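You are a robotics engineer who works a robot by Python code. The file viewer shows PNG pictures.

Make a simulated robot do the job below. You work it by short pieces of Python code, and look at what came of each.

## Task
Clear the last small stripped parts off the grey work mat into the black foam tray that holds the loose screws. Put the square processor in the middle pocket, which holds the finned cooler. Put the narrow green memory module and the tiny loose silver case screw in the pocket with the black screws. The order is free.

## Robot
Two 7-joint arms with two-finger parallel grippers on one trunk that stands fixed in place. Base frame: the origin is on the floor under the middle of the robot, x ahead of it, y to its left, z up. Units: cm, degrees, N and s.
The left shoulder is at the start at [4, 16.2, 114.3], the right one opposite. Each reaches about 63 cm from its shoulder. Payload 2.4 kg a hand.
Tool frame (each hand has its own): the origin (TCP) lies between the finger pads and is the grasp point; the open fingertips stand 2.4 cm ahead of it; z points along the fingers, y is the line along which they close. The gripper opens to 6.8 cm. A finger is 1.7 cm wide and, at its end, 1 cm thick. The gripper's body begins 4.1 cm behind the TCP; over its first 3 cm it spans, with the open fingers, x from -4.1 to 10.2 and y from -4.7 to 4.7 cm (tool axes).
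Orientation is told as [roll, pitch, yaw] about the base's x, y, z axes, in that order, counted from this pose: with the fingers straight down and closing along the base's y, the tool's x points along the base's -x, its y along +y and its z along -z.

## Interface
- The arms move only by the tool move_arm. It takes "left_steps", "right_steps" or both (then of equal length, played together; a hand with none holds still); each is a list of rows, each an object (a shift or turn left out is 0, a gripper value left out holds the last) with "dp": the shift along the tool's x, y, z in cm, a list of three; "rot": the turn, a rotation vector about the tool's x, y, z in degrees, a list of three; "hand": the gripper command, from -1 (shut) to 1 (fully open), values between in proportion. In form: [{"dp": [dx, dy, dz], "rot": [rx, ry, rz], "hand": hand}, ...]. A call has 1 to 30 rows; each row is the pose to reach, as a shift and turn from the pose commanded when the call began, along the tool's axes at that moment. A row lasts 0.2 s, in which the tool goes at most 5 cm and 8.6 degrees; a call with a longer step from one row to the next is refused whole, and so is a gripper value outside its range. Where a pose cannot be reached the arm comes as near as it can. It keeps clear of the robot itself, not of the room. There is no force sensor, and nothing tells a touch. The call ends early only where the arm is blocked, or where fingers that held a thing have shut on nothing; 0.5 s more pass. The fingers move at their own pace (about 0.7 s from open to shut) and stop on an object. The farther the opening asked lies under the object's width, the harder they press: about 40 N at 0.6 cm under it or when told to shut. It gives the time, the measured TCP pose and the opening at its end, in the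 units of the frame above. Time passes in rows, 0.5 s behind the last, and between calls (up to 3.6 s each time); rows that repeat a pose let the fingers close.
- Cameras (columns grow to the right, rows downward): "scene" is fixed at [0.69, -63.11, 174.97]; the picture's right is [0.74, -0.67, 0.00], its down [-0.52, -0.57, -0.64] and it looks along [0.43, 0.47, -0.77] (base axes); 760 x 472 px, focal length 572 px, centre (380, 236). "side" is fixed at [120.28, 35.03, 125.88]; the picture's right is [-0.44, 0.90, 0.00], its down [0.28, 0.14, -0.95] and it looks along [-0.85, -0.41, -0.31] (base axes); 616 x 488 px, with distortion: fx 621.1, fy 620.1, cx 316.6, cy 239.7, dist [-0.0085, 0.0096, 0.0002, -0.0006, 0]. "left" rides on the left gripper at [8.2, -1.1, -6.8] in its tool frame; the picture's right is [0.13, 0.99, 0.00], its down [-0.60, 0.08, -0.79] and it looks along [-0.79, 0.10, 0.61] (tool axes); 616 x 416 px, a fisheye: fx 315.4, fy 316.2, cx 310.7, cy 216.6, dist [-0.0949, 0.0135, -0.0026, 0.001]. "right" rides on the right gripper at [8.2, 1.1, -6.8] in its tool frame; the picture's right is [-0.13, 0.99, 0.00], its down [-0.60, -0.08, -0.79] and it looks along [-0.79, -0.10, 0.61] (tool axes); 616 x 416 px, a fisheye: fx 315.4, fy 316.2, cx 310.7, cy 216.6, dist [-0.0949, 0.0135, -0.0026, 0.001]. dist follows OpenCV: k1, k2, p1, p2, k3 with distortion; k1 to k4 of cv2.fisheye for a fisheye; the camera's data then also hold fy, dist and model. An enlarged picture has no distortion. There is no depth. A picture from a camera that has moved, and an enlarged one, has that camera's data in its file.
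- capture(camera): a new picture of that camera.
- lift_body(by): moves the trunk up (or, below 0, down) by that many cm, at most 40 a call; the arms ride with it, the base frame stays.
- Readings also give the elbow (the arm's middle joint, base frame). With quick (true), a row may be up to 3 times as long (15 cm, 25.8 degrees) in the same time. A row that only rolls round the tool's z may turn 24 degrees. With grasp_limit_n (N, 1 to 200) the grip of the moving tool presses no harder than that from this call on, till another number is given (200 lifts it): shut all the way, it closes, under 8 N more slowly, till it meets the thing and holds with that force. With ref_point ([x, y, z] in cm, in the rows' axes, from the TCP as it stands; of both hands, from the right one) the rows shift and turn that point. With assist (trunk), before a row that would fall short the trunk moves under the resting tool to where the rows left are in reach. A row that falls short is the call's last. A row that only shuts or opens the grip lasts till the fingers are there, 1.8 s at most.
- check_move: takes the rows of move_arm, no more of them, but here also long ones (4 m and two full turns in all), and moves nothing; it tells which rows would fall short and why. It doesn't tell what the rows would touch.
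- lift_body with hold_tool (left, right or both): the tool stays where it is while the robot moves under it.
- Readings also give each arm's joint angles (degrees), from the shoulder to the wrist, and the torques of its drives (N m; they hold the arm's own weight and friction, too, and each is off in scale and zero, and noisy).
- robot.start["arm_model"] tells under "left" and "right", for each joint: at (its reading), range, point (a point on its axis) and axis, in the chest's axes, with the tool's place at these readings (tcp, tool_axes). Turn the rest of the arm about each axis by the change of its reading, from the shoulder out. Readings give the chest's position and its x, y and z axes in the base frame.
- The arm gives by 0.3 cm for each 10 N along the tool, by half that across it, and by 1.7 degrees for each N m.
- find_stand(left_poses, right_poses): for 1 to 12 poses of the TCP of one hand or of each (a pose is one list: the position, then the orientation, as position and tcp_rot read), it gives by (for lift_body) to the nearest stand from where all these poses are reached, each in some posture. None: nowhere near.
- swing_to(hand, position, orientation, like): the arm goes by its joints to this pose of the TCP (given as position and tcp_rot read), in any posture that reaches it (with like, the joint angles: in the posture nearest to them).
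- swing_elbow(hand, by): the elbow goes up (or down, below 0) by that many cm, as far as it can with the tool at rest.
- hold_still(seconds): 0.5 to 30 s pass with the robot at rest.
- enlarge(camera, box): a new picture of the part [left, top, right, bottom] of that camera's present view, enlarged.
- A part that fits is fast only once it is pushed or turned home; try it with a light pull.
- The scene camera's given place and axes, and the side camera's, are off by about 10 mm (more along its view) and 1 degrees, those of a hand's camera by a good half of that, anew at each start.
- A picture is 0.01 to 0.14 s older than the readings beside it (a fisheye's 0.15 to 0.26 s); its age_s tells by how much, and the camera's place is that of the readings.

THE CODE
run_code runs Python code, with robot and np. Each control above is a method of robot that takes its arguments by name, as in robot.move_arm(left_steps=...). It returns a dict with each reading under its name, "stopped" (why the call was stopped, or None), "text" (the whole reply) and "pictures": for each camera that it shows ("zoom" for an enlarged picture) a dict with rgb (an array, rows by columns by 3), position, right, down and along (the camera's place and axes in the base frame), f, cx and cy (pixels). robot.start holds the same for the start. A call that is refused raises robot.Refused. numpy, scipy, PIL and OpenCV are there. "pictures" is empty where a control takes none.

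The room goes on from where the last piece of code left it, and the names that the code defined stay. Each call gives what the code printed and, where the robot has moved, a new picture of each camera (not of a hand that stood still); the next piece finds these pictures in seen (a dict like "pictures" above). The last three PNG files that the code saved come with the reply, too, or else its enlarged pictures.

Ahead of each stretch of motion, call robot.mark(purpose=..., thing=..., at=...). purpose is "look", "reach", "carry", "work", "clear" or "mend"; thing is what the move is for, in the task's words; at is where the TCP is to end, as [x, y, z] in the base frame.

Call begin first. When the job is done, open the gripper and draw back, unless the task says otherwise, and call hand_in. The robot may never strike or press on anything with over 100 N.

Request:
begin()

```text
The code runs in /workdir/runs/start0.
time: 0.0
left_position: [37.99, 29.66, 106.12]
left_tcp_rot: [0.1, -0.1, 0.0]
left_gripper_width: 6.79
left_joint angles: [97.7, 61.7, -73.7, 86.6, 90.3, -108.8, 25.2]
left_joint torques: [8.02, -0.14, 3.43, 0.42, -0.03, -0.04, -0.02]
left_elbow: [17.63, 35.87, 115.65]
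right_position: [21.84, -24.38, 106.67]
right_tcp_rot: [-0.1, 0.2, 0.1]
right_gripper_width: 6.8
right_joint angles: [52.7, 81.5, -16.8, 138.9, 110.8, -114.6, 58.1]
right_joint torques: [3.69, 3.53, 2.53, -0.79, 0.08, -0.01, 0.02]
right_elbow: [8.72, -39.81, 113.19]
trunk travel left (down, up): [-35.7, 49.2]
chest position: [2.56, -0.02, 114.38]
chest axes: [[0.9963, 0.0002, -0.0865], [-0.0002, 1.0, 0.0], [0.0865, 0.0, 0.9963]]
at 0 s; pictures: scene, right, left, side
```

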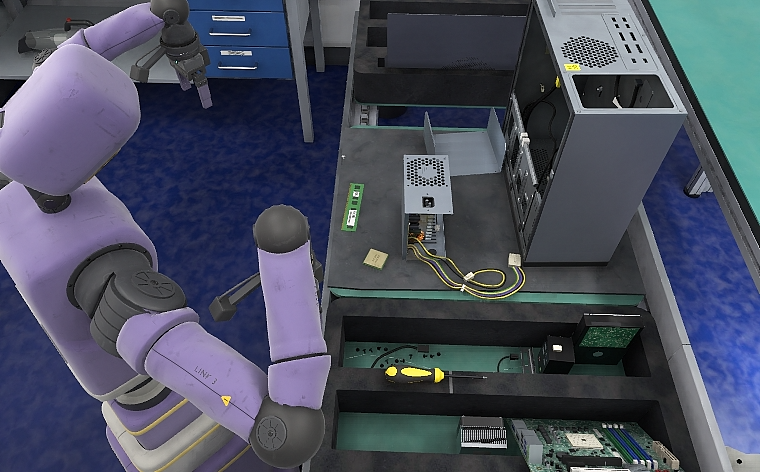

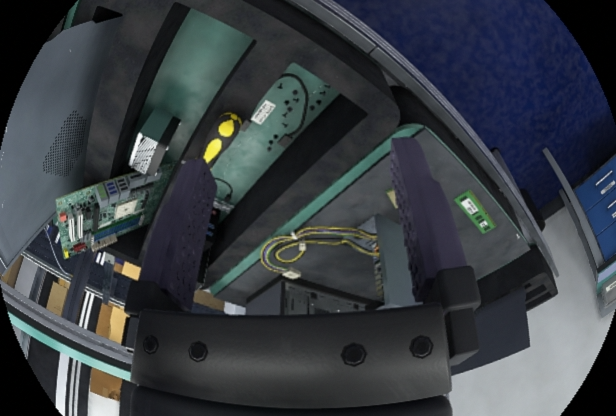

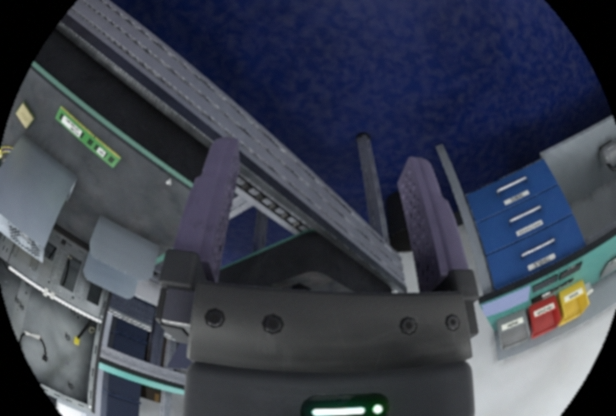

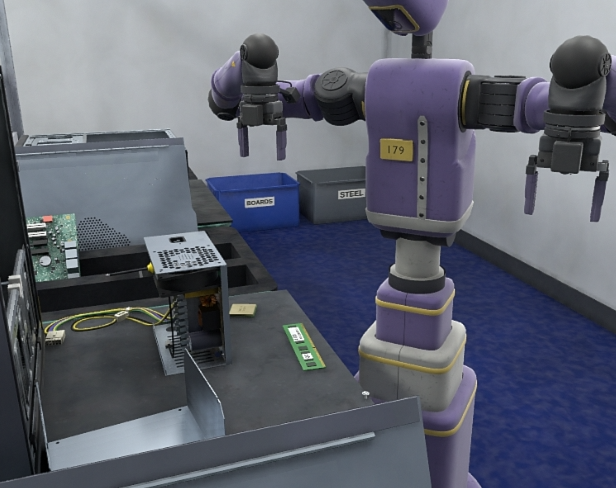

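```python
import json
from PIL import Image
print(robot.start.keys())
print(robot.start['arm_model'])
for k,v in robot.start['pictures'].items():
    print(k,{a:(b if a!='rgb' else b.shape) for a,b in v.items()})
r1=robot.enlarge(camera='scene',box=[320,140,470,290])
r2=robot.enlarge(camera='scene',box=[310,290,600,472])
r3=robot.enlarge(camera='side',box=[210,280,400,430])
print(r1['text'])
for r in (r1,r2,r3):
  print({a:(b if a!='rgb' else b.shape) for a,b in r['pictures']['zoom'].items()})
```

```text
dict_keys(['stopped', 'text', 'time', 'left_position', 'left_tcp_rot', 'left_gripper_width', 'left_joint angles', 'left_joint torques', 'left_elbow', 'right_position', 'right_tcp_rot', 'right_gripper_width', 'right_joint angles', 'right_joint torques', 'right_elbow', 'trunk travel left (down, up)', 'chest position', 'chest axes', 'pictures', 'arm_model'])
{'left': {'at': [97.71, 61.7, -73.69, 86.62, 90.26, -108.8, 25.2], 'range': [[-66.0, 170.0], [-23.0, 147.0], [-147.0, 147.0], [2.0, 144.0], [-164.0, 164.0], [-115.0, 115.0], [-172.0, 172.0]], 'point': [[1.55, 10.11, 0.0], [1.55, 16.22, 0.01], [4.92, 22.54, 0.47], [14.87, 36.09, 2.61], [21.8, 35.62, 5.53], [34.18, 29.58, 11.5], [34.68, 29.58, 6.02]], 'axis': [[0.0, -1.0, 0.0], [-0.1381, 0.0, 0.9904], [-0.4696, -0.8805, -0.0655], [0.3773, -0.1331, -0.9165], [-0.8245, 0.4024, -0.3979], [-0.4234, -0.9051, -0.038], [-0.0897, 0.0002, 0.996]], 'slides': [False, False, False, False, False, False, False], 'tcp': [35.67, 29.58, -5.03], 'tool_axes': [[-0.996, -0.0007, -0.0897], [-0.0006, 1.0, -0.0003], [0.0897, -0.0002, -0.996]]}, 'right': {'at': [52.69, 81.45, -16.83, 138.88, 110.78, -114.58, 58.13], 'range': [[-66.0, 170.0], [-23.0, 147.0], [-147.0, 147.0], [2.0, 144.0], [-164.0, 164.0], [-115.0, 115.0], [-172.0, 172.0]], 'point':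 [[1.55, -10.11, 0.0], [1.55, -16.23, 0.0], [2.4, -23.32, -0.64], [6.5, -39.77, -0.59], [11.4, -35.92, 3.64], [18.02, -24.31, 10.49], [18.51, -24.32, 5.01]], 'axis': [[0.0, -1.0, 0.0], [-0.6031, 0.0, -0.7977], [0.1185, -0.9889, -0.0896], [-0.5804, -0.1422, 0.8018], [0.4405, 0.7733, 0.4561], [0.8463, -0.5272, 0.0766], [0.0893, -0.0013, -0.996]], 'slides': [False, False, False, False, False, False, False], 'tcp': [19.5, -24.33, -6.04], 'tool_axes': [[-0.996, -0.0009, -0.0893], [-0.0007, 1.0, -0.0014], [0.0893, -0.0013, -0.996]]}}
scene {'position': array([  0.69, -63.11, 174.97]), 'right': array([ 0.7407, -0.6718,  0.    ]), 'down': array([-0.5181, -0.5712, -0.6366]), 'along': array([ 0.4277,  0.4716, -0.7712]), 'f': 571.5, 'cx': 380.0, 'cy': 236.0, 'age_s': 0.024, 'rgb': (472, 760, 3)}
right {'position': array([ 13.57, -23.27, 113.4 ]), 'right': array([ 1.310e-01,  9.914e-01, -1.000e-04]), 'down': array([ 0.6044, -0.0798,  0.7926]), 'along': array([ 0.7858, -0.1039, -0.6097]), 'f': 315.4, 'cx': 310.7, 'cy': 216.6, 'fy': 316.2, 'dist': array([-0.0949,  0.0135, -0.0026,  0.001 ]), 'model': 'fisheye', 'age_s': 0.221, 'rgb': (416, 616, 3)}
left {'position': array([ 29.67,  28.56, 112.77]), 'right': array([-1.307e-01,  9.914e-01, -1.000e-04]), 'down': array([0.6041, 0.0797, 0.793 ]), 'along': array([ 0.7861,  0.1035, -0.6093]), 'f': 315.4, 'cx': 310.7, 'cy': 216.6, 'fy': 316.2, 'dist': array([-0.0949,  0.0135, -0.0026,  0.001 ]), 'model': 'fisheye', 'age_s': 0.22, 'rgb': (416, 616, 3)}
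side {'position': array([120.28,  35.03, 125.88]), 'right': array([-0.4363,  0.8998,  0.    ]), 'down': array([ 0.2819,  0.1367, -0.9497]), 'along': array([-0.8545, -0.4143, -0.3133]), 'f': 621.1, 'cx': 316.6, 'cy': 239.7, 'fy': 620.1, 'dist': array([-0.0085,  0.0096,  0.0002, -0.0006,  0.    ]), 'model': 'radial', 'age_s': 0.023, 'rgb': (488, 616, 3)}
3.15 times; it has an f, cx and cy of its own
{'position': array([  0.69, -63.11, 174.97]), 'right': array([ 0.7407, -0.6718,  0.    ]), 'down': array([-0.5181, -0.5712, -0.6366]), 'along': array([ 0.4277,  0.4716, -0.7712]), 'f': 1798.2, 'cx': 332.8, 'cy': 302.1, 'age_s': 0.024, 'rgb': (472, 760, 3)}
{'position': array([  0.69, -63.11, 174.97]), 'right': array([ 0.7407, -0.6718,  0.    ]), 'down': array([-0.5181, -0.5712, -0.6366]), 'along': array([ 0.4277,  0.4716, -0.7712]), 'f': 1482.0, 'cx': 185.5, 'cy': -140.0, 'age_s': 0.024, 'rgb': (472, 760, 3)}
{'position': array([120.28,  35.03, 125.88]), 'right': array([-0.4363,  0.8998,  0.    ]), 'down': array([ 0.2819,  0.1367, -0.9497]), 'along': array([-0.8545, -0.4143, -0.3133]), 'f': 2012.3, 'cx': 345.3, 'cy': -130.8, 'age_s': 0.023, 'rgb': (488, 616, 3)}
at 0 s; pictures: 002_zoom.png, 003_zoom.png, 004_zoom.png
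```

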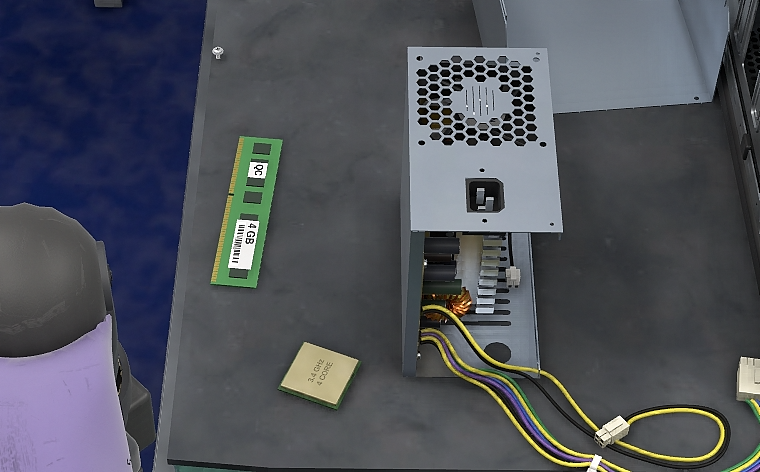

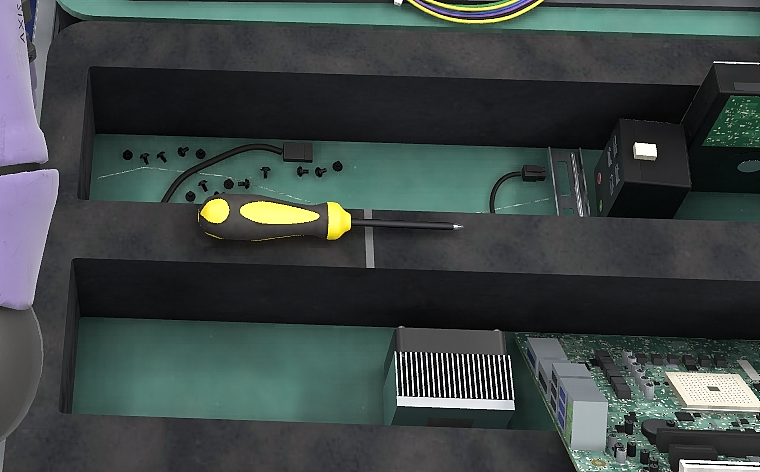

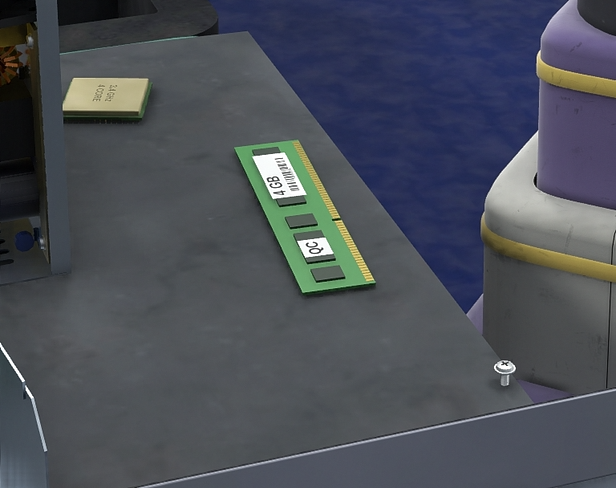

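```python
import cv2
Z={}
def zoom(name,cam,box):
    r=robot.enlarge(camera=cam,box=box); Z[name]=r['pictures']['zoom']; 
    print(name,{a:b for a,b in Z[name].items() if a in('f','cx','cy')}); return Z[name]
Z['s1']=r1['pictures']['zoom'];Z['s2']=r2['pictures']['zoom'];Z['d1']=r3['pictures']['zoom']
def ray(p,u,v):
    fy=p.get('fy',p['f']); x=(u-p['cx'])/p['f']; y=(v-p['cy'])/fy
    m=p.get('model')
    if m=='fisheye':
        k=p['dist']; td=np.hypot(x,y); t=td
        for _ in range(30):
            t=td/(1+k[0]*t**2+k[1]*t**4+k[2]*t**6+k[3]*t**8)
        d=np.array([np.sin(t)*x/max(td,1e-9),np.sin(t)*y/max(td,1e-9),np.cos(t)])
    else:
        if m=='radial':
            K=np.eye(3); x,y=cv2.undistortPoints(np.array([[[x,y]]],float),K,np.array(p['dist']))[0,0]
        d=np.array([x,y,1.])
    w=d[0]*np.array(p['right'])+d[1]*np.array(p['down'])+d[2]*np.array(p['along'])
    return np.array(p['position'],float),w/np.linalg.norm(w)
def proj(p,X):
    d=np.array(X,float)-np.array(p['position']); c=np.array([d@p['right'],d@p['down'],d@p['along']])
    fy=p.get('fy',p['f']); m=p.get('model')
    if m=='fisheye':
        k=p['dist']; r=np.hypot(c[0],c[1]); t=np.arctan2(r,c[2]); td=t*(1+k[0]*t**2+k[1]*t**4+k[2]*t**6+k[3]*t**8)
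        x,y=td*c[0]/r,td*c[1]/r
    else:
        x,y=c[0]/c[2],c[1]/c[2]
    return np.array([p['cx']+p['f']*x,p['cy']+fy*y])
def onz(p,u,v,z):
    o,d=ray(p,u,v); return o+d*(z-o[2])/d[2]
def tri(*obs):
    A=np.zeros((3,3));b=np.zeros(3);R=[]
    for p,u,v in obs:
        o,d=ray(p,u,v);M=np.eye(3)-np.outer(d,d);A+=M;b+=M@o;R.append((o,d))
    X=np.linalg.solve(A,b)
    return X.round(2),[round(float(np.linalg.norm(np.cross(X-o,d))),2) for o,d in R]
P0=robot.start['pictures']
print('screw',tri((Z['s1'],218,51),(Z['d1'],505,367)))
print('ram', tri((Z['s1'],239,137),(Z['d1'],375,284)),tri((Z['s1'],283,139),(Z['d1'],303,293)),tri((Z['s1'],211,284),(Z['d1'],299,140)),tri((Z['s1'],257,288),(Z['d1'],235,147)))
print('cpu',tri((Z['s1'],320,373),(Z['d1'],107,95)))
zoom('s_screw','scene',[324,145,364,170]);zoom('d_screw','side',[346,380,386,412]);zoom('s_cpu','scene',[346,240,406,277])
```

```text
screw (array([59.91, 13.21, 86.15]), [0.96, 0.96])
ram (array([55.8 ,  6.06, 85.58]), [0.94, 0.94]) (array([57.9 ,  3.88, 85.67]), [0.88, 0.88]) (array([45.76, -2.68, 85.54]), [0.73, 0.73]) (array([47.76, -4.92, 85.56]), [0.71, 0.71])
cpu (array([ 46.06, -12.85,  85.78]), [0.66, 0.66])
s_screw {'f': 9143.3, 'cx': 956.0, 'cy': 1492.0}
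d_screw {'f': 9431.2, 'cx': -443.1, 'cy': -2134.3}
s_cpu {'f': 7238.4, 'cx': 430.7, 'cy': -49.0}
at 0 s; pictures: 005_zoom.png, 006_zoom.png, 007_zoom.png
```

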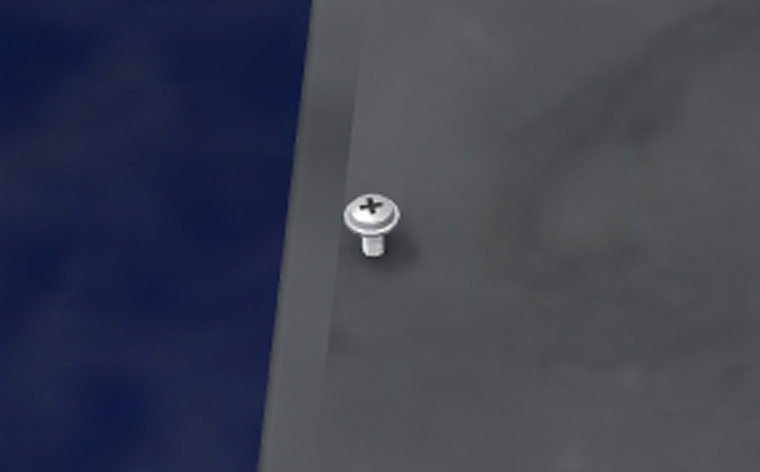

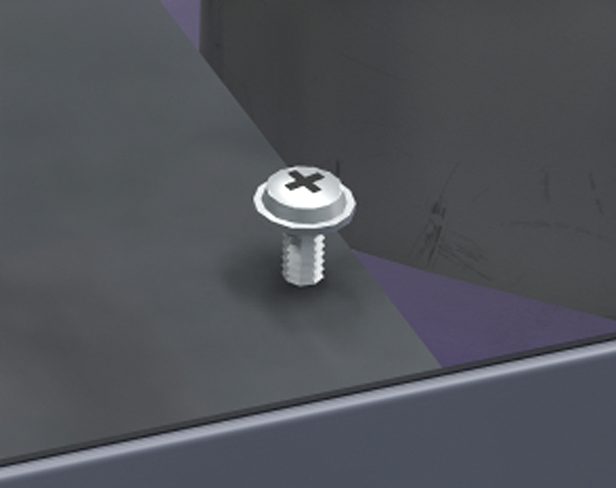

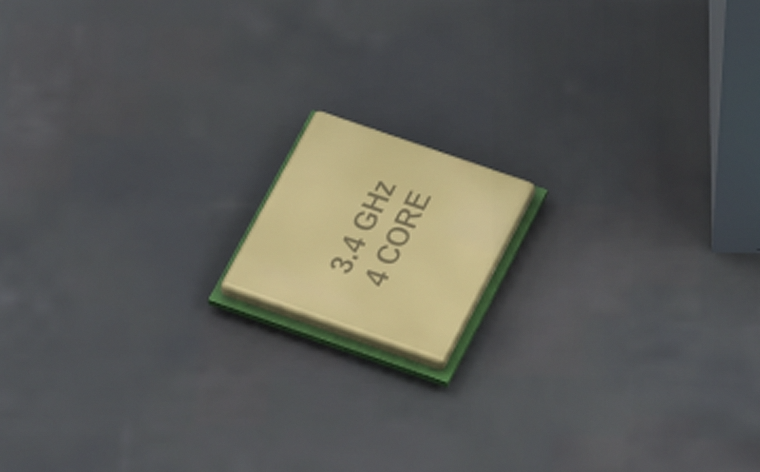

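```python
zoom('l_ram','left',[0,80,200,215]);zoom('r_ram','right',[370,160,550,282]);zoom('r_tray','right',[110,0,400,200])
```

```text
l_ram {'f': 288.0, 'cx': 617.4, 'cy': 617.4}
r_ram {'f': 700.7, 'cx': -133.9, 'cy': 293.3}
r_tray {'f': 411.6, 'cx': 459.3, 'cy': 566.1}
at 0 s; pictures: 008_zoom.png, 009_zoom.png, 010_zoom.png
```

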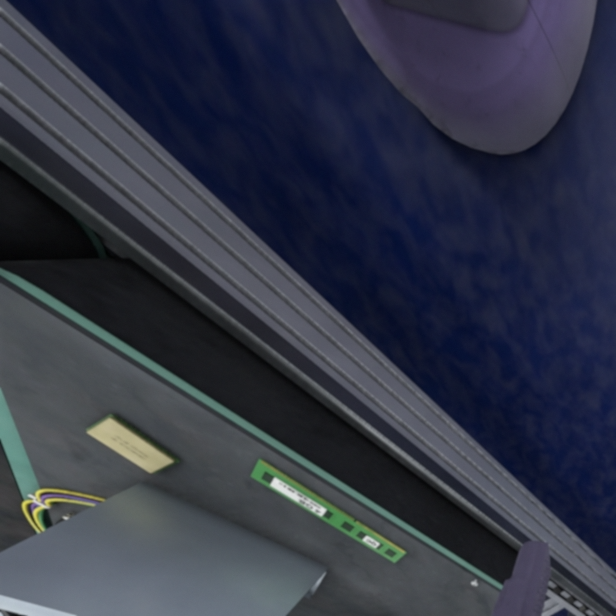

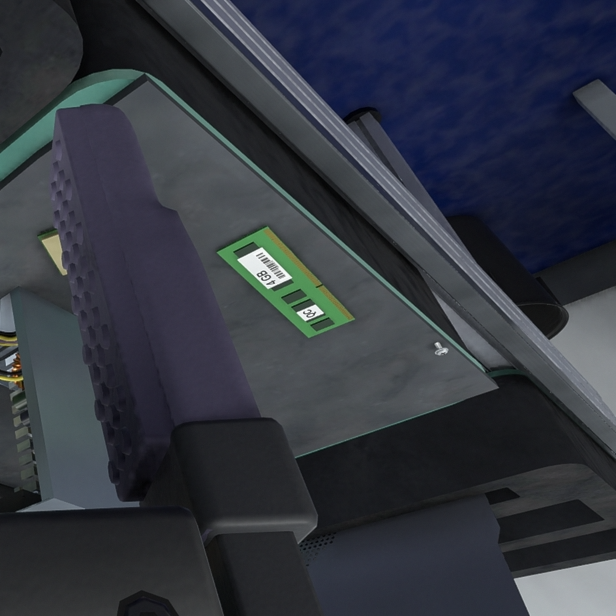

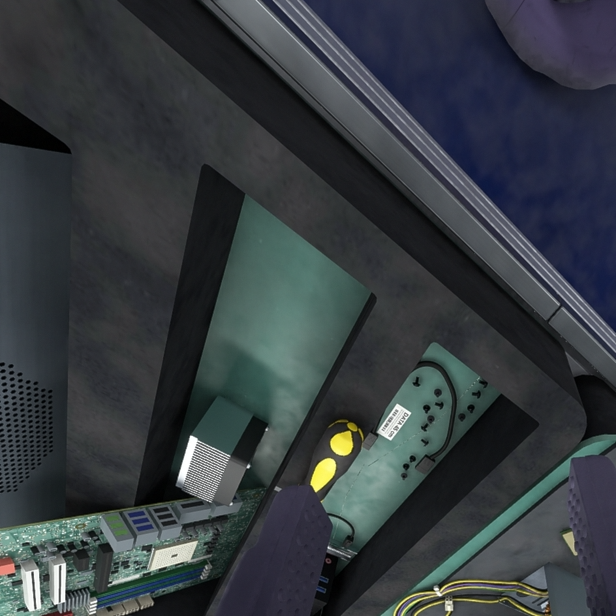

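```python
zoom('d_rf','side',[215,95,315,175]);zoom('d_lf','side',[505,145,616,233]);zoom('s_lf','scene',[140,45,252,115])
```

```text
d_rf {'f': 3776.4, 'cx': 621.7, 'cy': 881.6}
d_lf {'f': 3426.3, 'cx': -1040.2, 'cy': 524.5}
s_lf {'f': 3853.2, 'cx': 1620.7, 'cy': 1287.9}
at 0 s; pictures: 011_zoom.png, 012_zoom.png, 013_zoom.png
```

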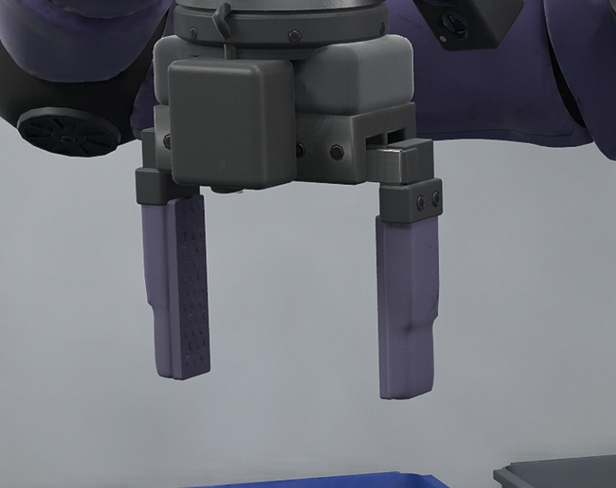

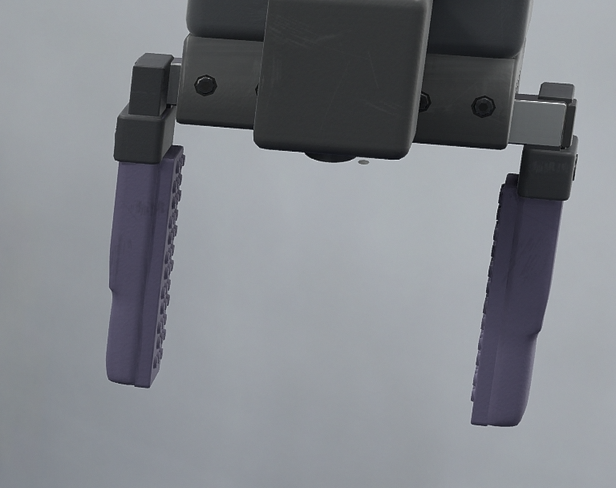

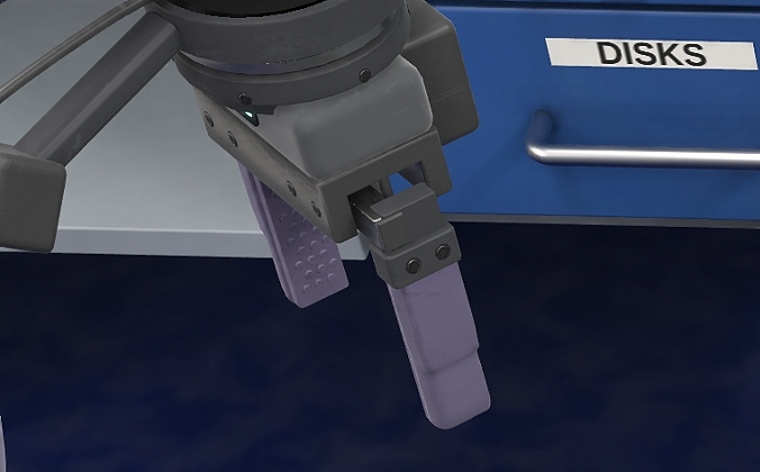

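```python
print(Z['l_ram']['along'],P0['left']['along'],Z['l_ram']['rgb'].shape)
zoom('s_ram','scene',[310,178,400,234]);zoom('d_ram','side',[270,318,340,374]);zoom('l_ram2','left',[45,95,185,195])
```

```text
[ 0.7861  0.1035 -0.6093] [ 0.7861  0.1035 -0.6093] (616, 616, 3)
s_ram {'f': 4816.6, 'cx': 590.7, 'cy': 488.9}
d_ram {'f': 5397.2, 'cx': 408.6, 'cy': -682.0}
l_ram2 {'f': 601.3, 'cx': 874.0, 'cy': 529.5}
at 0 s; pictures: 014_zoom.png, 015_zoom.png, 016_zoom.png
```

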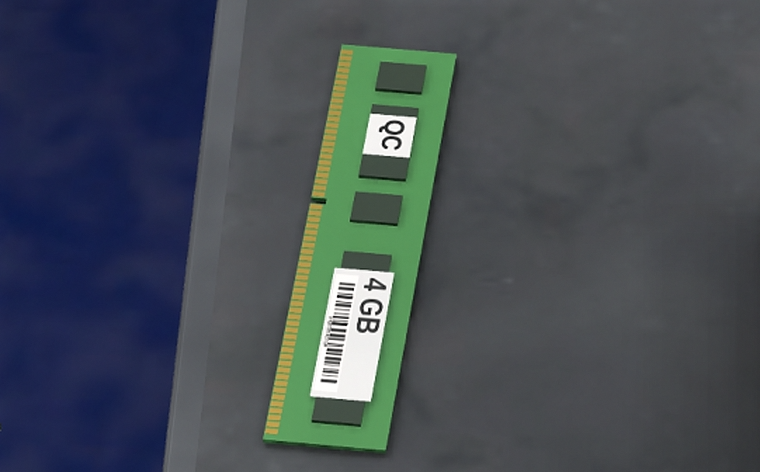

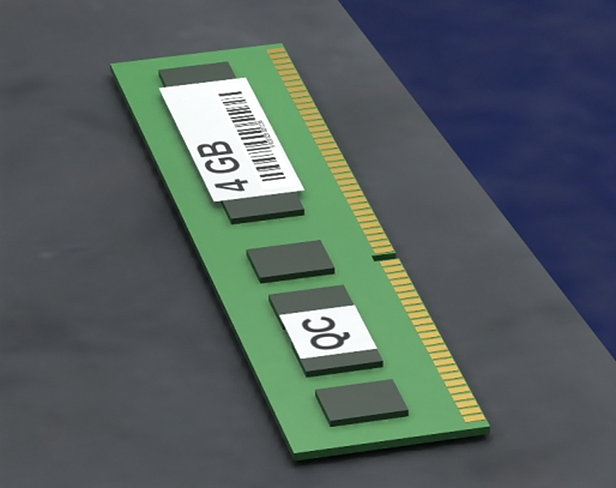

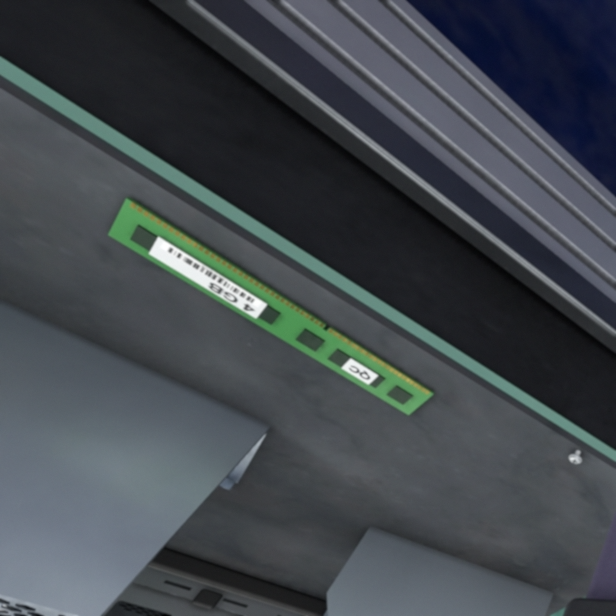

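```python
zoom('d_cpu','side',[218,290,268,330]);zoom('r_ram2','right',[445,180,530,250]);zoom('d_tray','side',[20,190,300,400])
```

```text
d_cpu {'f': 7560.5, 'cx': 1203.7, 'cy': -613.7}
r_ram2 {'f': 1402.1, 'cx': -648.7, 'cy': 317.1}
d_tray {'f': 1365.1, 'cx': 652.3, 'cy': 121.9}
at 0 s; pictures: 017_zoom.png, 018_zoom.png, 019_zoom.png
```

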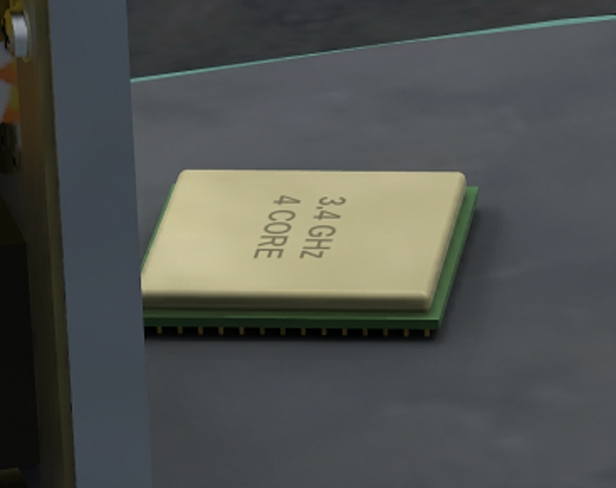

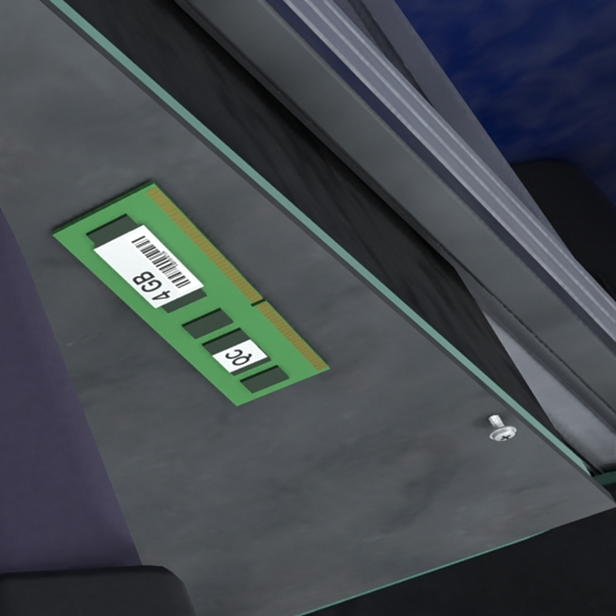

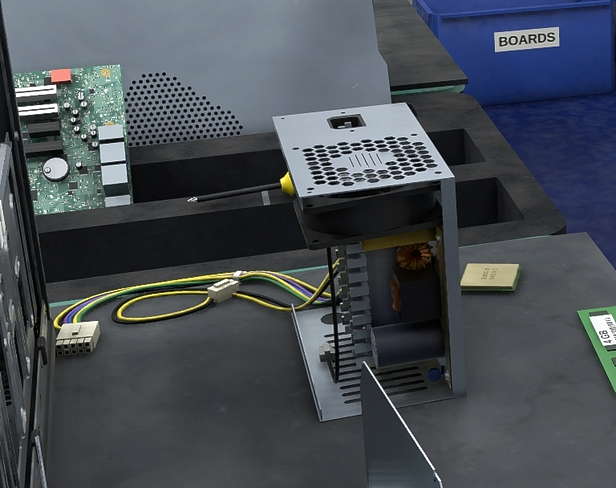

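```python
zoom('r_f','right',[165,100,465,330]);zoom('l_f','left',[165,100,465,330])
from scipy.spatial.transform import Rotation as Rot
R0=np.diag([-1.,1,-1])
def Rtool(rpy): return Rot.from_euler('xyz',rpy,degrees=True).as_matrix()@R0
S=robot.start
for h,n in(('right','r_f'),('left','l_f')):
    R=Rtool(S[h+'_tcp_rot']);p=np.array(S[h+'_position'])
    print(h,R.T@(Z[n]['position']-p))
    for y in(-3.4,3.4):
        for x in(-.85,.85):
            print(x,y,proj(Z[n],p+R@[x,y,2.4]).round(1))
```

```text
r_f {'f': 541.5, 'cx': 296.7, 'cy': 311.6}
l_f {'f': 541.5, 'cx': 296.7, 'cy': 311.6}
right [ 8.2914918   1.11273485 -6.70305041]
-0.85 -3.4 [162.2 255.7]
0.85 -3.4 [136.7 202.7]
-0.85 3.4 [446.8 228.2]
0.85 3.4 [453.8 168.6]
left [ 8.30838089 -1.08836656 -6.66642071]
-0.85 -3.4 [146.1 232.7]
0.85 -3.4 [138.9 173.3]
-0.85 3.4 [430.9 259.5]
0.85 3.4 [456.1 206.6]
at 0 s; pictures: 020_zoom.png, 021_zoom.png
```

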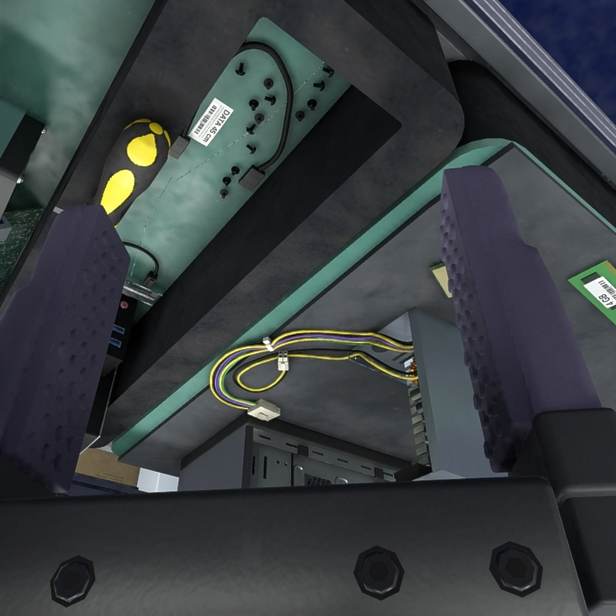

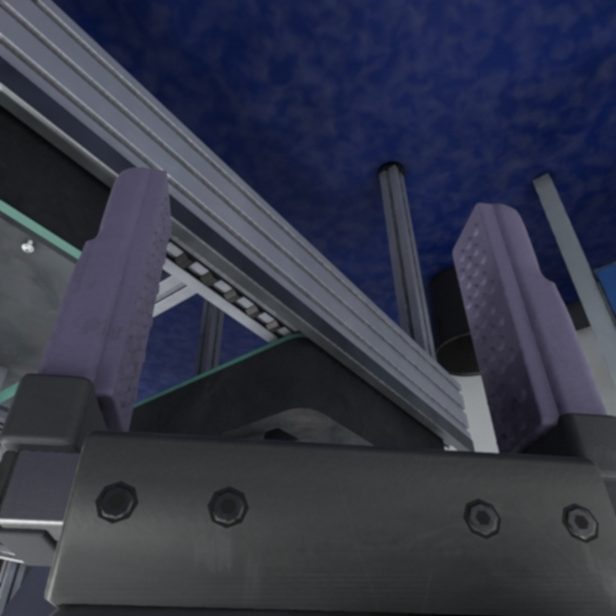

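```python
from scipy.optimize import least_squares
CAM={'s':'scene','d':'side','l':'left','r':'right'}
def axes(p): return np.stack([p['right'],p['down'],p['along']],1)
def ortho(M):
    u,_,v=np.linalg.svd(M);return u@v
# nominal mounts in tool frame
NOM={}
for h in('left','right'):
    NOM[h]=(np.array([8.25,-1.1 if h=='left' else 1.1,-6.75]),ortho(R0.T@axes(P0[h])))
def toolpose(p,h):
    R=ortho(axes(p))@NOM[h][1].T
    return np.array(p['position'])-R@NOM[h][0],R
def fix(p,c):
    q=dict(p);A=ortho(axes(p));q['position']=np.array(p['position'])+A@c[:3]
    A=A@Rot.from_rotvec(c[3:6],degrees=True).as_matrix()
    q['right'],q['down'],q['along']=A.T;return q
Z['r0']=P0['right'];Z['l0']=P0['left'];Z['s0']=P0['scene'];Z['d0']=P0['side']
OBS={
'A':[('s_ram',342,44),('d_ram',489,427),('l_ram2',433,394),('r_ram2',329,369)],
'B':[('s_ram',457,54),('d_ram',294,454),('l_ram2',409,415),('r_ram2',237,405)],
'C':[('s_ram',386,449),('d_ram',110,64),('l_ram2',108,234),('r_ram2',53,234)],
'D':[('s_ram',263,439),('d_ram',283,43),('l_ram2',127,200),('r_ram2',153,183)],
'sh':[('s_screw',371,206),('d_screw',305,181),('l_ram2',574,459),('r_ram2',504,437)],
'st':[('s_screw',373,251),('d_screw',303,279),('r_ram2',494,418)],
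'c1':[('s_cpu',312,110),('d_cpu',441,320)],
'c4':[('s_cpu',209,299),('d_cpu',479,186)],
'c3':[('s_cpu',448,381),('r_ram',38,236)],
'p1':[('s1',408,47),('d_tray',453,177)],'p2':[('s1',548,49),('d_tray',297,196)],'p3':[('s1',563,232),('d_tray',273,117)],'p4':[('s1',411,231),('d_tray',405,103)],
'k1':[('s2',90,66),('d_tray',524,218),('r_tray',539,424)],
'k2':[('s2',78,198),('d_tray',497,178),('r_tray',433,341)],
'k3':[('s2',73,258),('d_tray',486,162),('r_tray',377,296)],
'k4':[('s2',59,412),('d_tray',464,128),('r_tray',204,163)],
'k1b':[('s2',96,134),('r_tray',501,393)],
'sd':[('s2',463,227),('d_tray',188,200)],
}
# points in a tool frame: (picture, hand pose picture, hand, point, u,v)
TOBS=[('d_rf','r0','right',(.85,-3.4,2.4),181,379),('d_rf','r0','right',(-.85,-3.4,2.4),210,373),('d_rf','r0','right',(.85,3.4,2.4),381,398),
('d_lf','l0','left',(.85,-3.4,2.4),151,387),('d_lf','l0','left',(.85,3.4,2.4),472,424),
('s_lf','l0','left',(-.85,3.4,2.4),301,308),('s_lf','l0','left',(.85,3.4,2.4),349,287)]
TOBS=[(a,b,c,(-d[0],d[1],d[2]),u,v) for a,b,c,d,u,v in TOBS]
TOBS+=[('r_f','r0','right',(.85,-3.4,2.4),100,205),('r_f','r0','right',(-.85,-3.4,2.4),130,257),('r_f','r0','right',(.85,3.4,2.4),445,168),('r_f','r0','right',(-.85,3.4,2.4),440,228),
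('l_f','l0','left',(.85,-3.4,2.4),166,171),('l_f','l0','left',(-.85,-3.4,2.4),171,228),('l_f','l0','left',(.85,3.4,2.4),478,203),('l_f','l0','left',(-.85,3.4,2.4),452,253)]
BOLT=[('r_f','right',-1,73,580),('r_f','right',1,379,572),('r_f','right',2,516,568),('l_f','left',-2,117,501),('l_f','left',-1,227,506),('l_f','left',1,483,518),('l_f','left',2,580,522)]
order='sdlr'
def sig(n): # px
    base={'s':571,'d':621,'l':315,'r':315}[n[0]]
    return max(1.5,0.25*Z[n]['f']/base)
def solve(verbose=True):
    global CAL,PTS
    names=list(OBS)
    x0=np.concatenate([np.zeros(24),[1.5,1.3,2.5,-5,0,0]]+[tri(*[(Z[n],u,v) for n,u,v in OBS[k]])[0] for k in names])
    def res(x,show=False):
        c={k:x[6*i:6*i+6] for i,k in enumerate(order)};b=x[24:30];P=dict(zip(names,x[30:].reshape(-1,3)))
        F={}
        def g(n):
            if n not in F:F[n]=fix(Z[n],c[n[0]])
            return F[n]
        r=[]
        for k in order:
            s=1 if k in'sd' else .6
            r+=list(c[k]/(s*np.array([.7,.7,1.2,.7,.7,.7])))
        r+=[b[4]/.1,b[5]/.1]
        for k in names:
            for n,u,v in OBS[k]:
                e=proj(g(n),P[k])-[u,v];r+=list(e/sig(n))
                if show and np.abs(e/sig(n)).max()>1.5:print(k,n,e.round(1))
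        for n,pn,h,pt,u,v in TOBS:
            p,R=toolpose(Z[pn],h);pt=np.array(pt)+[np.sign(pt[0])*b[5],np.sign(pt[1])*b[4],0]
            e=proj(g(n),p+R@pt)-[u,v];r+=list(e/3)
            if show and np.abs(e).max()>3:print(n,pt,e.round(1))
        for n,h,i,u,v in BOLT:
            p,R=toolpose(Z[n],h);e=proj(g(n),p+R@[b[0],np.sign(i)*b[abs(i)],b[3]])-[u,v];r+=list(e/1.5)
            if show and np.abs(e).max()>2:print('bolt',n,i,e.round(1))
        zs=[P[k][2] for k in'ABCD'];r+=list((zs-np.mean(zs))/.02)
        zs=[P[k][2] for k in('k1','k2','k3','k4')];r+=list((zs-np.mean(zs))/.05)
        zs=[P[k][2] for k in('p1','p2','p3','p4')];r+=list((zs-np.mean(zs))/.05)
        r+=[(P['A'][2]-P['st'][2]-.2)/.07,(P['A'][2]-P['c1'][2]+.05)/.1]
        return np.array(r)
    s=least_squares(res,x0,loss='soft_l1',f_scale=2)
    CAL={k:s.x[6*i:6*i+6] for i,k in enumerate(order)};PTS=dict(zip(names,s.x[30:].reshape(-1,3)))
    sd=np.sqrt(np.diag(np.linalg.inv(s.jac.T@s.jac)))
    res(s.x,True);print('cost',s.cost,'b',s.x[24:30].round(2))
    for k in order:print(k,CAL[k].round(2))
    for i,k in enumerate(names):print(k,PTS[k].round(2),sd[30+3*i:33+3*i].round(2))
solve()
def C(n): return fix(Z[n],CAL[n[0]])
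print(np.linalg.norm(PTS['A']-PTS['D']),np.linalg.norm(PTS['A']-PTS['B']),np.linalg.norm(PTS['c1']-PTS['c4']))
```

```text
k1b s2 [ 0.9 -5.9]
k1b r_tray [-2.  -4.9]
l_f [-0.81795974 -3.50709881  2.4       ] [-0.2 -3.1]
cost 24.053187716412708 b [ 1.93  1.59  2.89 -5.04  0.11 -0.03]
s [ 0.27 -0.01 -0.47 -0.6   0.71  0.4 ]
d [ 0.05  0.04 -0.16  0.03 -0.27  0.29]
l [-0.44  0.08 -0.52 -0.12 -0.47 -0.13]
r [ 0.48 -0.08  0.62  0.45  0.01 -0.38]
A [56.11  4.78 85.11] [0.1  0.07 0.08]
B [58.06  2.52 85.11] [0.1  0.08 0.08]
C [47.9  -6.21 85.11] [0.09 0.07 0.07]
D [45.96 -3.93 85.11] [0.08 0.06 0.07]
sh [60.27 11.97 85.7 ] [0.11 0.08 0.09]
st [60.31 12.   84.87] [0.11 0.08 0.09]
c1 [ 47.11 -11.6   85.18] [0.09 0.08 0.08]
c4 [ 43.46 -13.26  85.21] [0.09 0.07 0.08]
c3 [ 45.12 -16.89  85.18] [0.14 0.11 0.2 ]
p1 [60.35 -6.91 98.85] [0.15 0.12 0.11]
p2 [ 66.56 -12.9   98.86] [0.16 0.14 0.12]
p3 [ 56.12 -23.65  98.85] [0.15 0.13 0.12]
p4 [ 49.89 -17.77  98.84] [0.13 0.12 0.11]
k1 [ 33.39 -19.13  84.16] [0.11 0.09 0.1 ]
k2 [ 26.18 -26.29  84.14] [0.1  0.09 0.1 ]
k3 [ 23.16 -29.3   84.14] [0.1  0.09 0.1 ]
k4 [ 16.22 -36.28  84.16] [0.11 0.09 0.1 ]
k1b [ 31.39 -22.04  81.6 ] [0.21 0.17 0.6 ]
sd [ 43.19 -45.31  84.88] [0.14 0.14 0.16]
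13.369584036723703 2.982357889876217 4.012697728766207
at 0 s; pictures: none, as the robot has not moved
```

```python
del OBS['k1b']
OBS['k4b']=[('r_tray',245,194)]
del OBS['k4b']
solve()
def below(p,u,v,X):
    o,d=ray(p,u,v);t=((X[:2]-o[:2])@d[:2])/(d[:2]@d[:2]);return o+t*d
print(below(C('s2'),96,134,PTS['k1']),below(C('s2'),79,317,PTS['k3']),below(C('r_tray'),245,194,PTS['k4']))
zoom('s_p1','scene',[335,310,535,400]);zoom('r_p1','right',[195,50,375,230]);zoom('s_all','scene',[300,100,700,472])
```

```text
l_f [-0.81822167 -3.50825706  2.4       ] [-0.1 -3. ]
cost 14.249075947644325 b [ 1.92  1.59  2.89 -5.04  0.11 -0.03]
s [ 0.26  0.02 -0.56 -0.61  0.72  0.42]
d [-0.01  0.02 -0.19  0.01 -0.25  0.3 ]
l [-0.44  0.08 -0.52 -0.11 -0.48 -0.12]
r [ 0.49 -0.08  0.62  0.47 -0.01 -0.38]
A [56.11  4.75 85.1 ] [0.1  0.07 0.08]
B [58.05  2.49 85.09] [0.1  0.08 0.08]
C [47.89 -6.23 85.1 ] [0.09 0.07 0.07]
D [45.96 -3.95 85.1 ] [0.08 0.06 0.07]
sh [60.27 11.95 85.69] [0.11 0.08 0.09]
st [60.31 11.98 84.85] [0.11 0.08 0.09]
c1 [ 47.1  -11.63  85.16] [0.09 0.08 0.08]
c4 [ 43.44 -13.29  85.19] [0.09 0.08 0.08]
c3 [ 45.1  -16.92  85.17] [0.15 0.11 0.2 ]
p1 [60.35 -6.94 98.84] [0.15 0.12 0.11]
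p2 [ 66.55 -12.95  98.85] [0.16 0.14 0.12]
p3 [ 56.1  -23.69  98.85] [0.15 0.13 0.12]
p4 [ 49.87 -17.81  98.83] [0.13 0.12 0.11]
k1 [ 33.37 -19.15  84.14] [0.11 0.09 0.1 ]
k2 [ 26.16 -26.31  84.12] [0.1  0.09 0.1 ]
k3 [ 23.14 -29.31  84.12] [0.1  0.09 0.1 ]
k4 [ 16.2  -36.3   84.13] [0.11 0.09 0.1 ]
sd [ 43.15 -45.36  84.86] [0.14 0.14 0.16]
[ 33.38584956 -19.15994596  74.23394835] [ 23.08151028 -29.27641512  74.36220034] [ 17.86064376 -35.81187554  81.87825504]
s_p1 {'f': 2171.5, 'cx': 171.0, 'cy': -216.2}
r_p1 {'f': 888.4, 'cx': 402.7, 'cy': 575.9}
s_all {'f': 725.1, 'cx': 277.8, 'cy': 172.6}
at 0 s; pictures: 022_zoom.png, 023_zoom.png, 024_zoom.png
```

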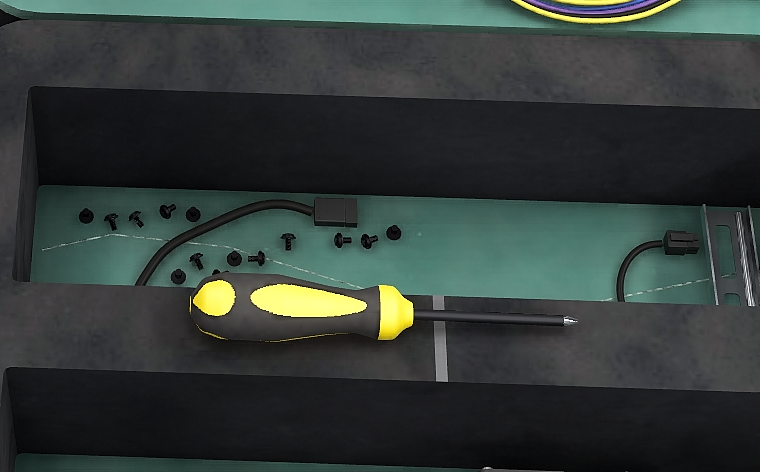

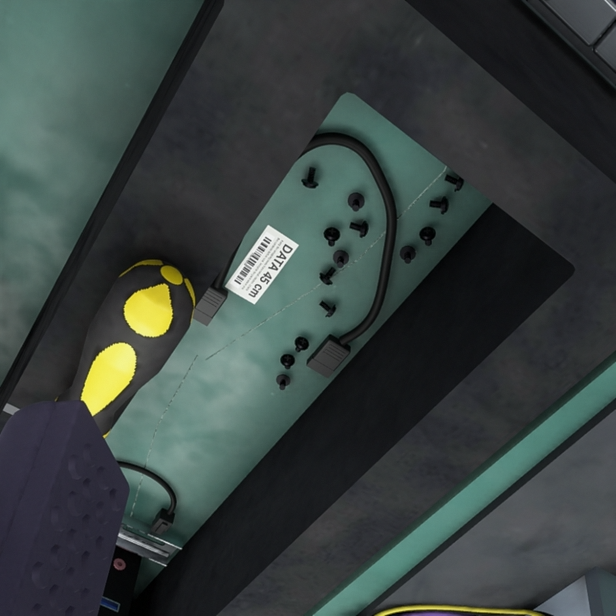

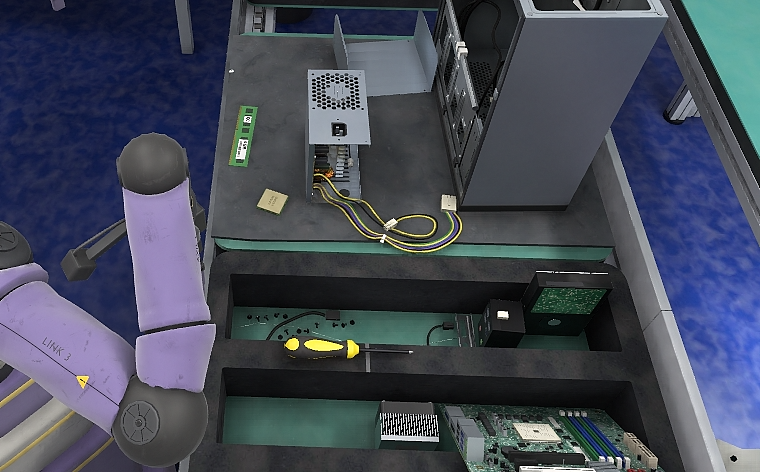

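```python
U=np.array([1,1,0])/2**.5;V=np.array([1,-1,0])/2**.5
def B(u,v,z): return u*U+v*V+np.array([0,0,z])
def uv(X): return np.array([X@U,X@V,X[2]]).round(2)
print('screw floor',uv(tri((C('s_p1'),394,232),(C('r_p1'),283,382))[0]),tri((C('s_p1'),394,232),(C('r_p1'),283,382))[1])
print('handle',uv(tri((C('s_p1'),213,297),(C('r_p1'),149,310))[0]),uv(tri((C('s_p1'),251,300),(C('r_p1'),123,343))[0]),uv(PTS['sd']))
for k in PTS:print(k,uv(PTS[k]))
def projN(p,X):
    d=X-np.array(p['position']);c=np.stack([d@p['right'],d@p['down'],d@p['along']],-1);fy=p.get('fy',p['f'])
    if p.get('model')=='fisheye':
        k=p['dist'];r=np.hypot(c[...,0],c[...,1]);t=np.arctan2(r,c[...,2]);td=t*(1+k[0]*t**2+k[1]*t**4+k[2]*t**6+k[3]*t**8);x,y=td*c[...,0]/r,td*c[...,1]/r
    else:x,y=c[...,0]/c[...,2],c[...,1]/c[...,2]
    return (p['cx']+p['f']*x).astype('f4'),(p['cy']+fy*y).astype('f4')
def orthoimg(p,z,u0,u1,v0,v1,s=20,grid=5):
    vv,uu=np.meshgrid(np.arange(v0,v1,1/s),np.arange(u1,u0,-1/s))
    X=uu[...,None]*U+vv[...,None]*V+[0,0,z];mx,my=projN(p,X)
    im=cv2.remap(np.ascontiguousarray(p['rgb']),mx,my,cv2.INTER_CUBIC)
    for v in range(int(np.ceil(v0/grid))*grid,int(v1)+1,grid):
        x=int(round((v-v0)*s));cv2.line(im,(x,0),(x,im.shape[0]),(255,80,80),1);cv2.putText(im,str(v),(x+2,12),0,.4,(255,255,0))
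    for u in range(int(np.ceil(u0/grid))*grid,int(u1)+1,grid):
        y=int(round((u1-u)*s));cv2.line(im,(0,y),(im.shape[1],y),(255,80,80),1);cv2.putText(im,str(u),(2,y-2),0,.4,(255,255,0))
    return im
Image.fromarray(orthoimg(C('s2'),74.3,-17,13,34,78)).save('o1.png')
Image.fromarray(np.vstack([orthoimg(C('r_p1'),74.3,-2,13,34,78),orthoimg(C('r_tray'),74.3,-17,-2,34,78)])).save('o2.png')
Image.fromarray(np.vstack([orthoimg(C('s2'),85.6,-8,4,34,78),orthoimg(C('r_tray'),85.6,-8,4,34,78)])).save('o3.png')
```

```text
screw floor [ 7.93 55.49 74.51] [0.0, 0.0]
handle [-1.94 46.2  86.85] [-2.12 47.87 87.07] [-1.56 62.58 84.86]
A [43.04 36.31 85.1 ]
B [42.81 39.29 85.09]
C [29.46 38.27 85.1 ]
D [29.7  35.29 85.1 ]
sh [51.06 34.17 85.69]
st [51.12 34.17 84.85]
c1 [25.08 41.52 85.16]
c4 [21.32 40.11 85.19]
c3 [19.93 43.85 85.17]
p1 [37.76 47.58 98.84]
p2 [37.9  56.21 98.85]
p3 [22.92 56.42 98.85]
p4 [22.68 47.86 98.83]
k1 [10.06 37.14 84.14]
k2 [-0.1  37.1  84.12]
k3 [-4.37 37.09 84.12]
k4 [-14.21  37.12  84.13]
sd [-1.56 62.58 84.86]
at 0 s; pictures: o1.png, o2.png, o3.png
```

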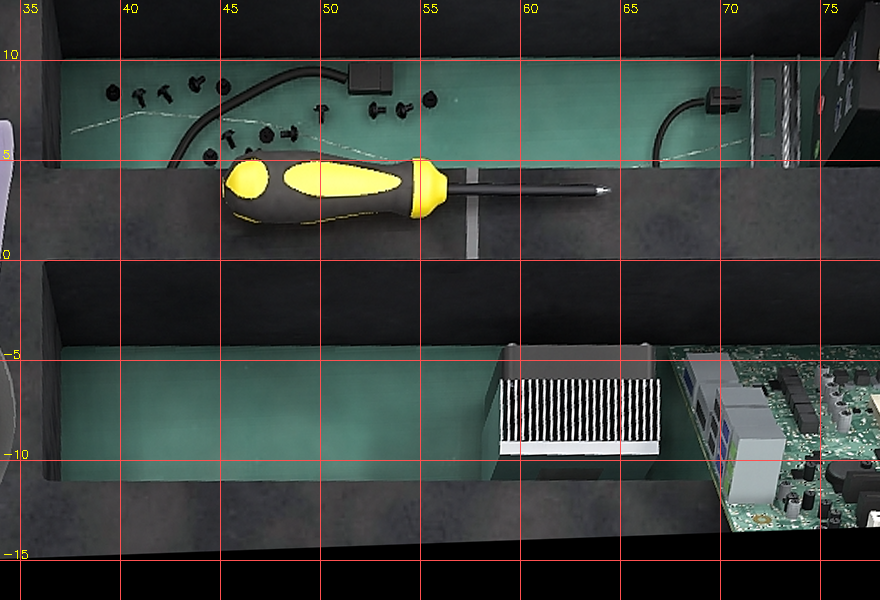

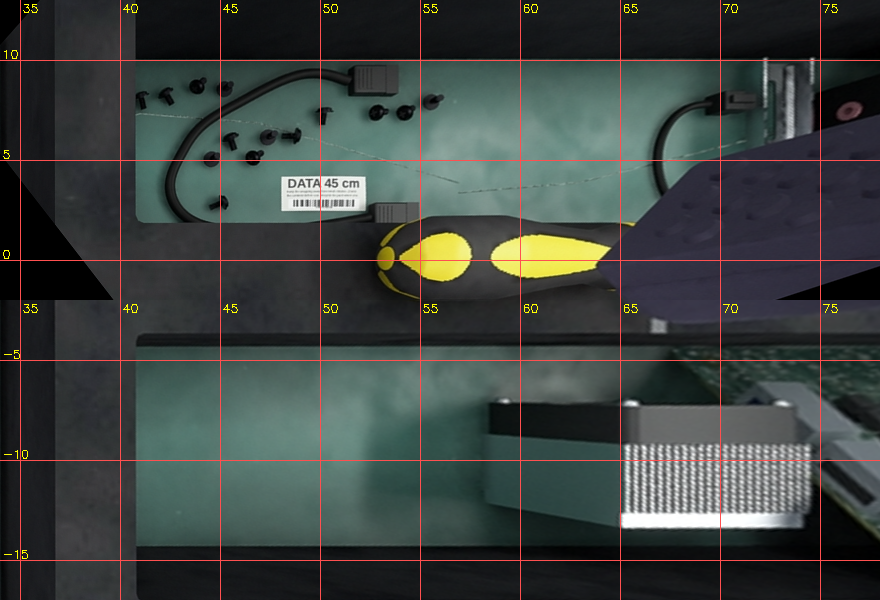

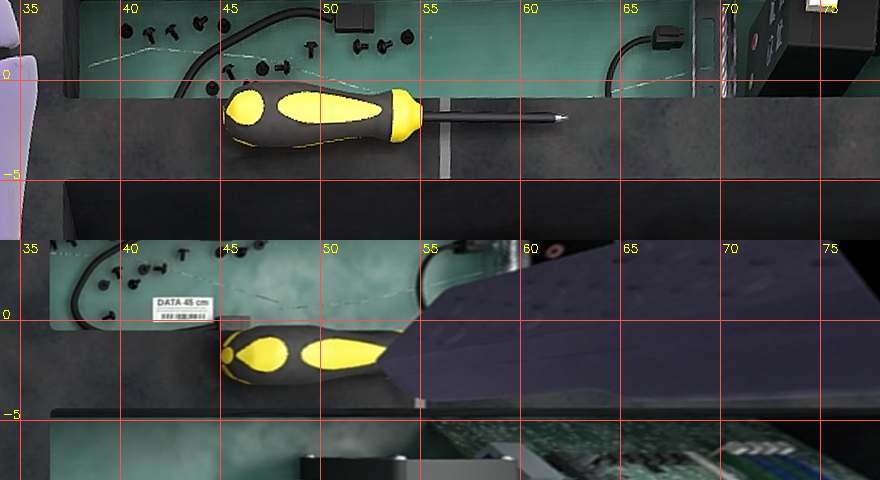

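```python
cpu=(PTS['c1']+PTS['c3'])/2;ram=sum(PTS[k] for k in'ABCD')/4;scr=PTS['sh']
print(cpu,ram,scr, uv(onz(C('s1'),403,375,84.9)),uv(onz(C('s_cpu'),712,250,84.9)))
poses={'cpu':[*cpu[:2],87.3,0,0,24.4],'cpu2':[*cpu[:2],87.3,0,0,-65.6],'cpuP':[*B(-9.3,49,76.7),0,0,-45],'ram':[*ram[:2],87.3,0,0,40.6],'ramP':[*B(4.85,59,76.7),0,0,-45],'scr':[*scr[:2],87.4,0,0,30],'scrP':[*B(5.3,50,76.8),0,0,-45]}
poses={k:[float(a) for a in v] for k,v in poses.items()}
for k,p in poses.items():
    print(k,np.round(p,1),'R',robot.find_stand(right_poses=[p])['text'],'| L',robot.find_stand(left_poses=[p])['text'])
print(robot.find_stand(right_poses=list(poses.values())))
```

```text
[ 46.09763444 -14.27189807  85.1674011 ] [52.00272218 -0.73402198 85.09666286] [60.26741931 11.94543868 85.68719398] [22.88 47.89 84.9 ] [22.77 47.87 84.9 ]
cpu [ 46.1 -14.3  87.3   0.    0.   24.4] R by: -20.0 | L by: None
cpu2 [ 46.1 -14.3  87.3   0.    0.  -65.6] R by: -20.0 | L by: None
cpuP [ 28.1 -41.2  76.7   0.    0.  -45. ] R by: -10.0 | L by: None
ram [52.  -0.7 87.3  0.   0.  40.6] R by: None | L by: None
ramP [ 45.1 -38.3  76.7   0.    0.  -45. ] R by: -30.0 | L by: None
scr [60.3 11.9 87.4  0.   0.  30. ] R by: None | L by: None
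scrP [ 39.1 -31.6  76.8   0.    0.  -45. ] R by: -20.0 | L by: None
{'stopped': None, 'text': 'by: None', 'by': None, 'pictures': {}}
at 0 s; pictures: scene, side
```

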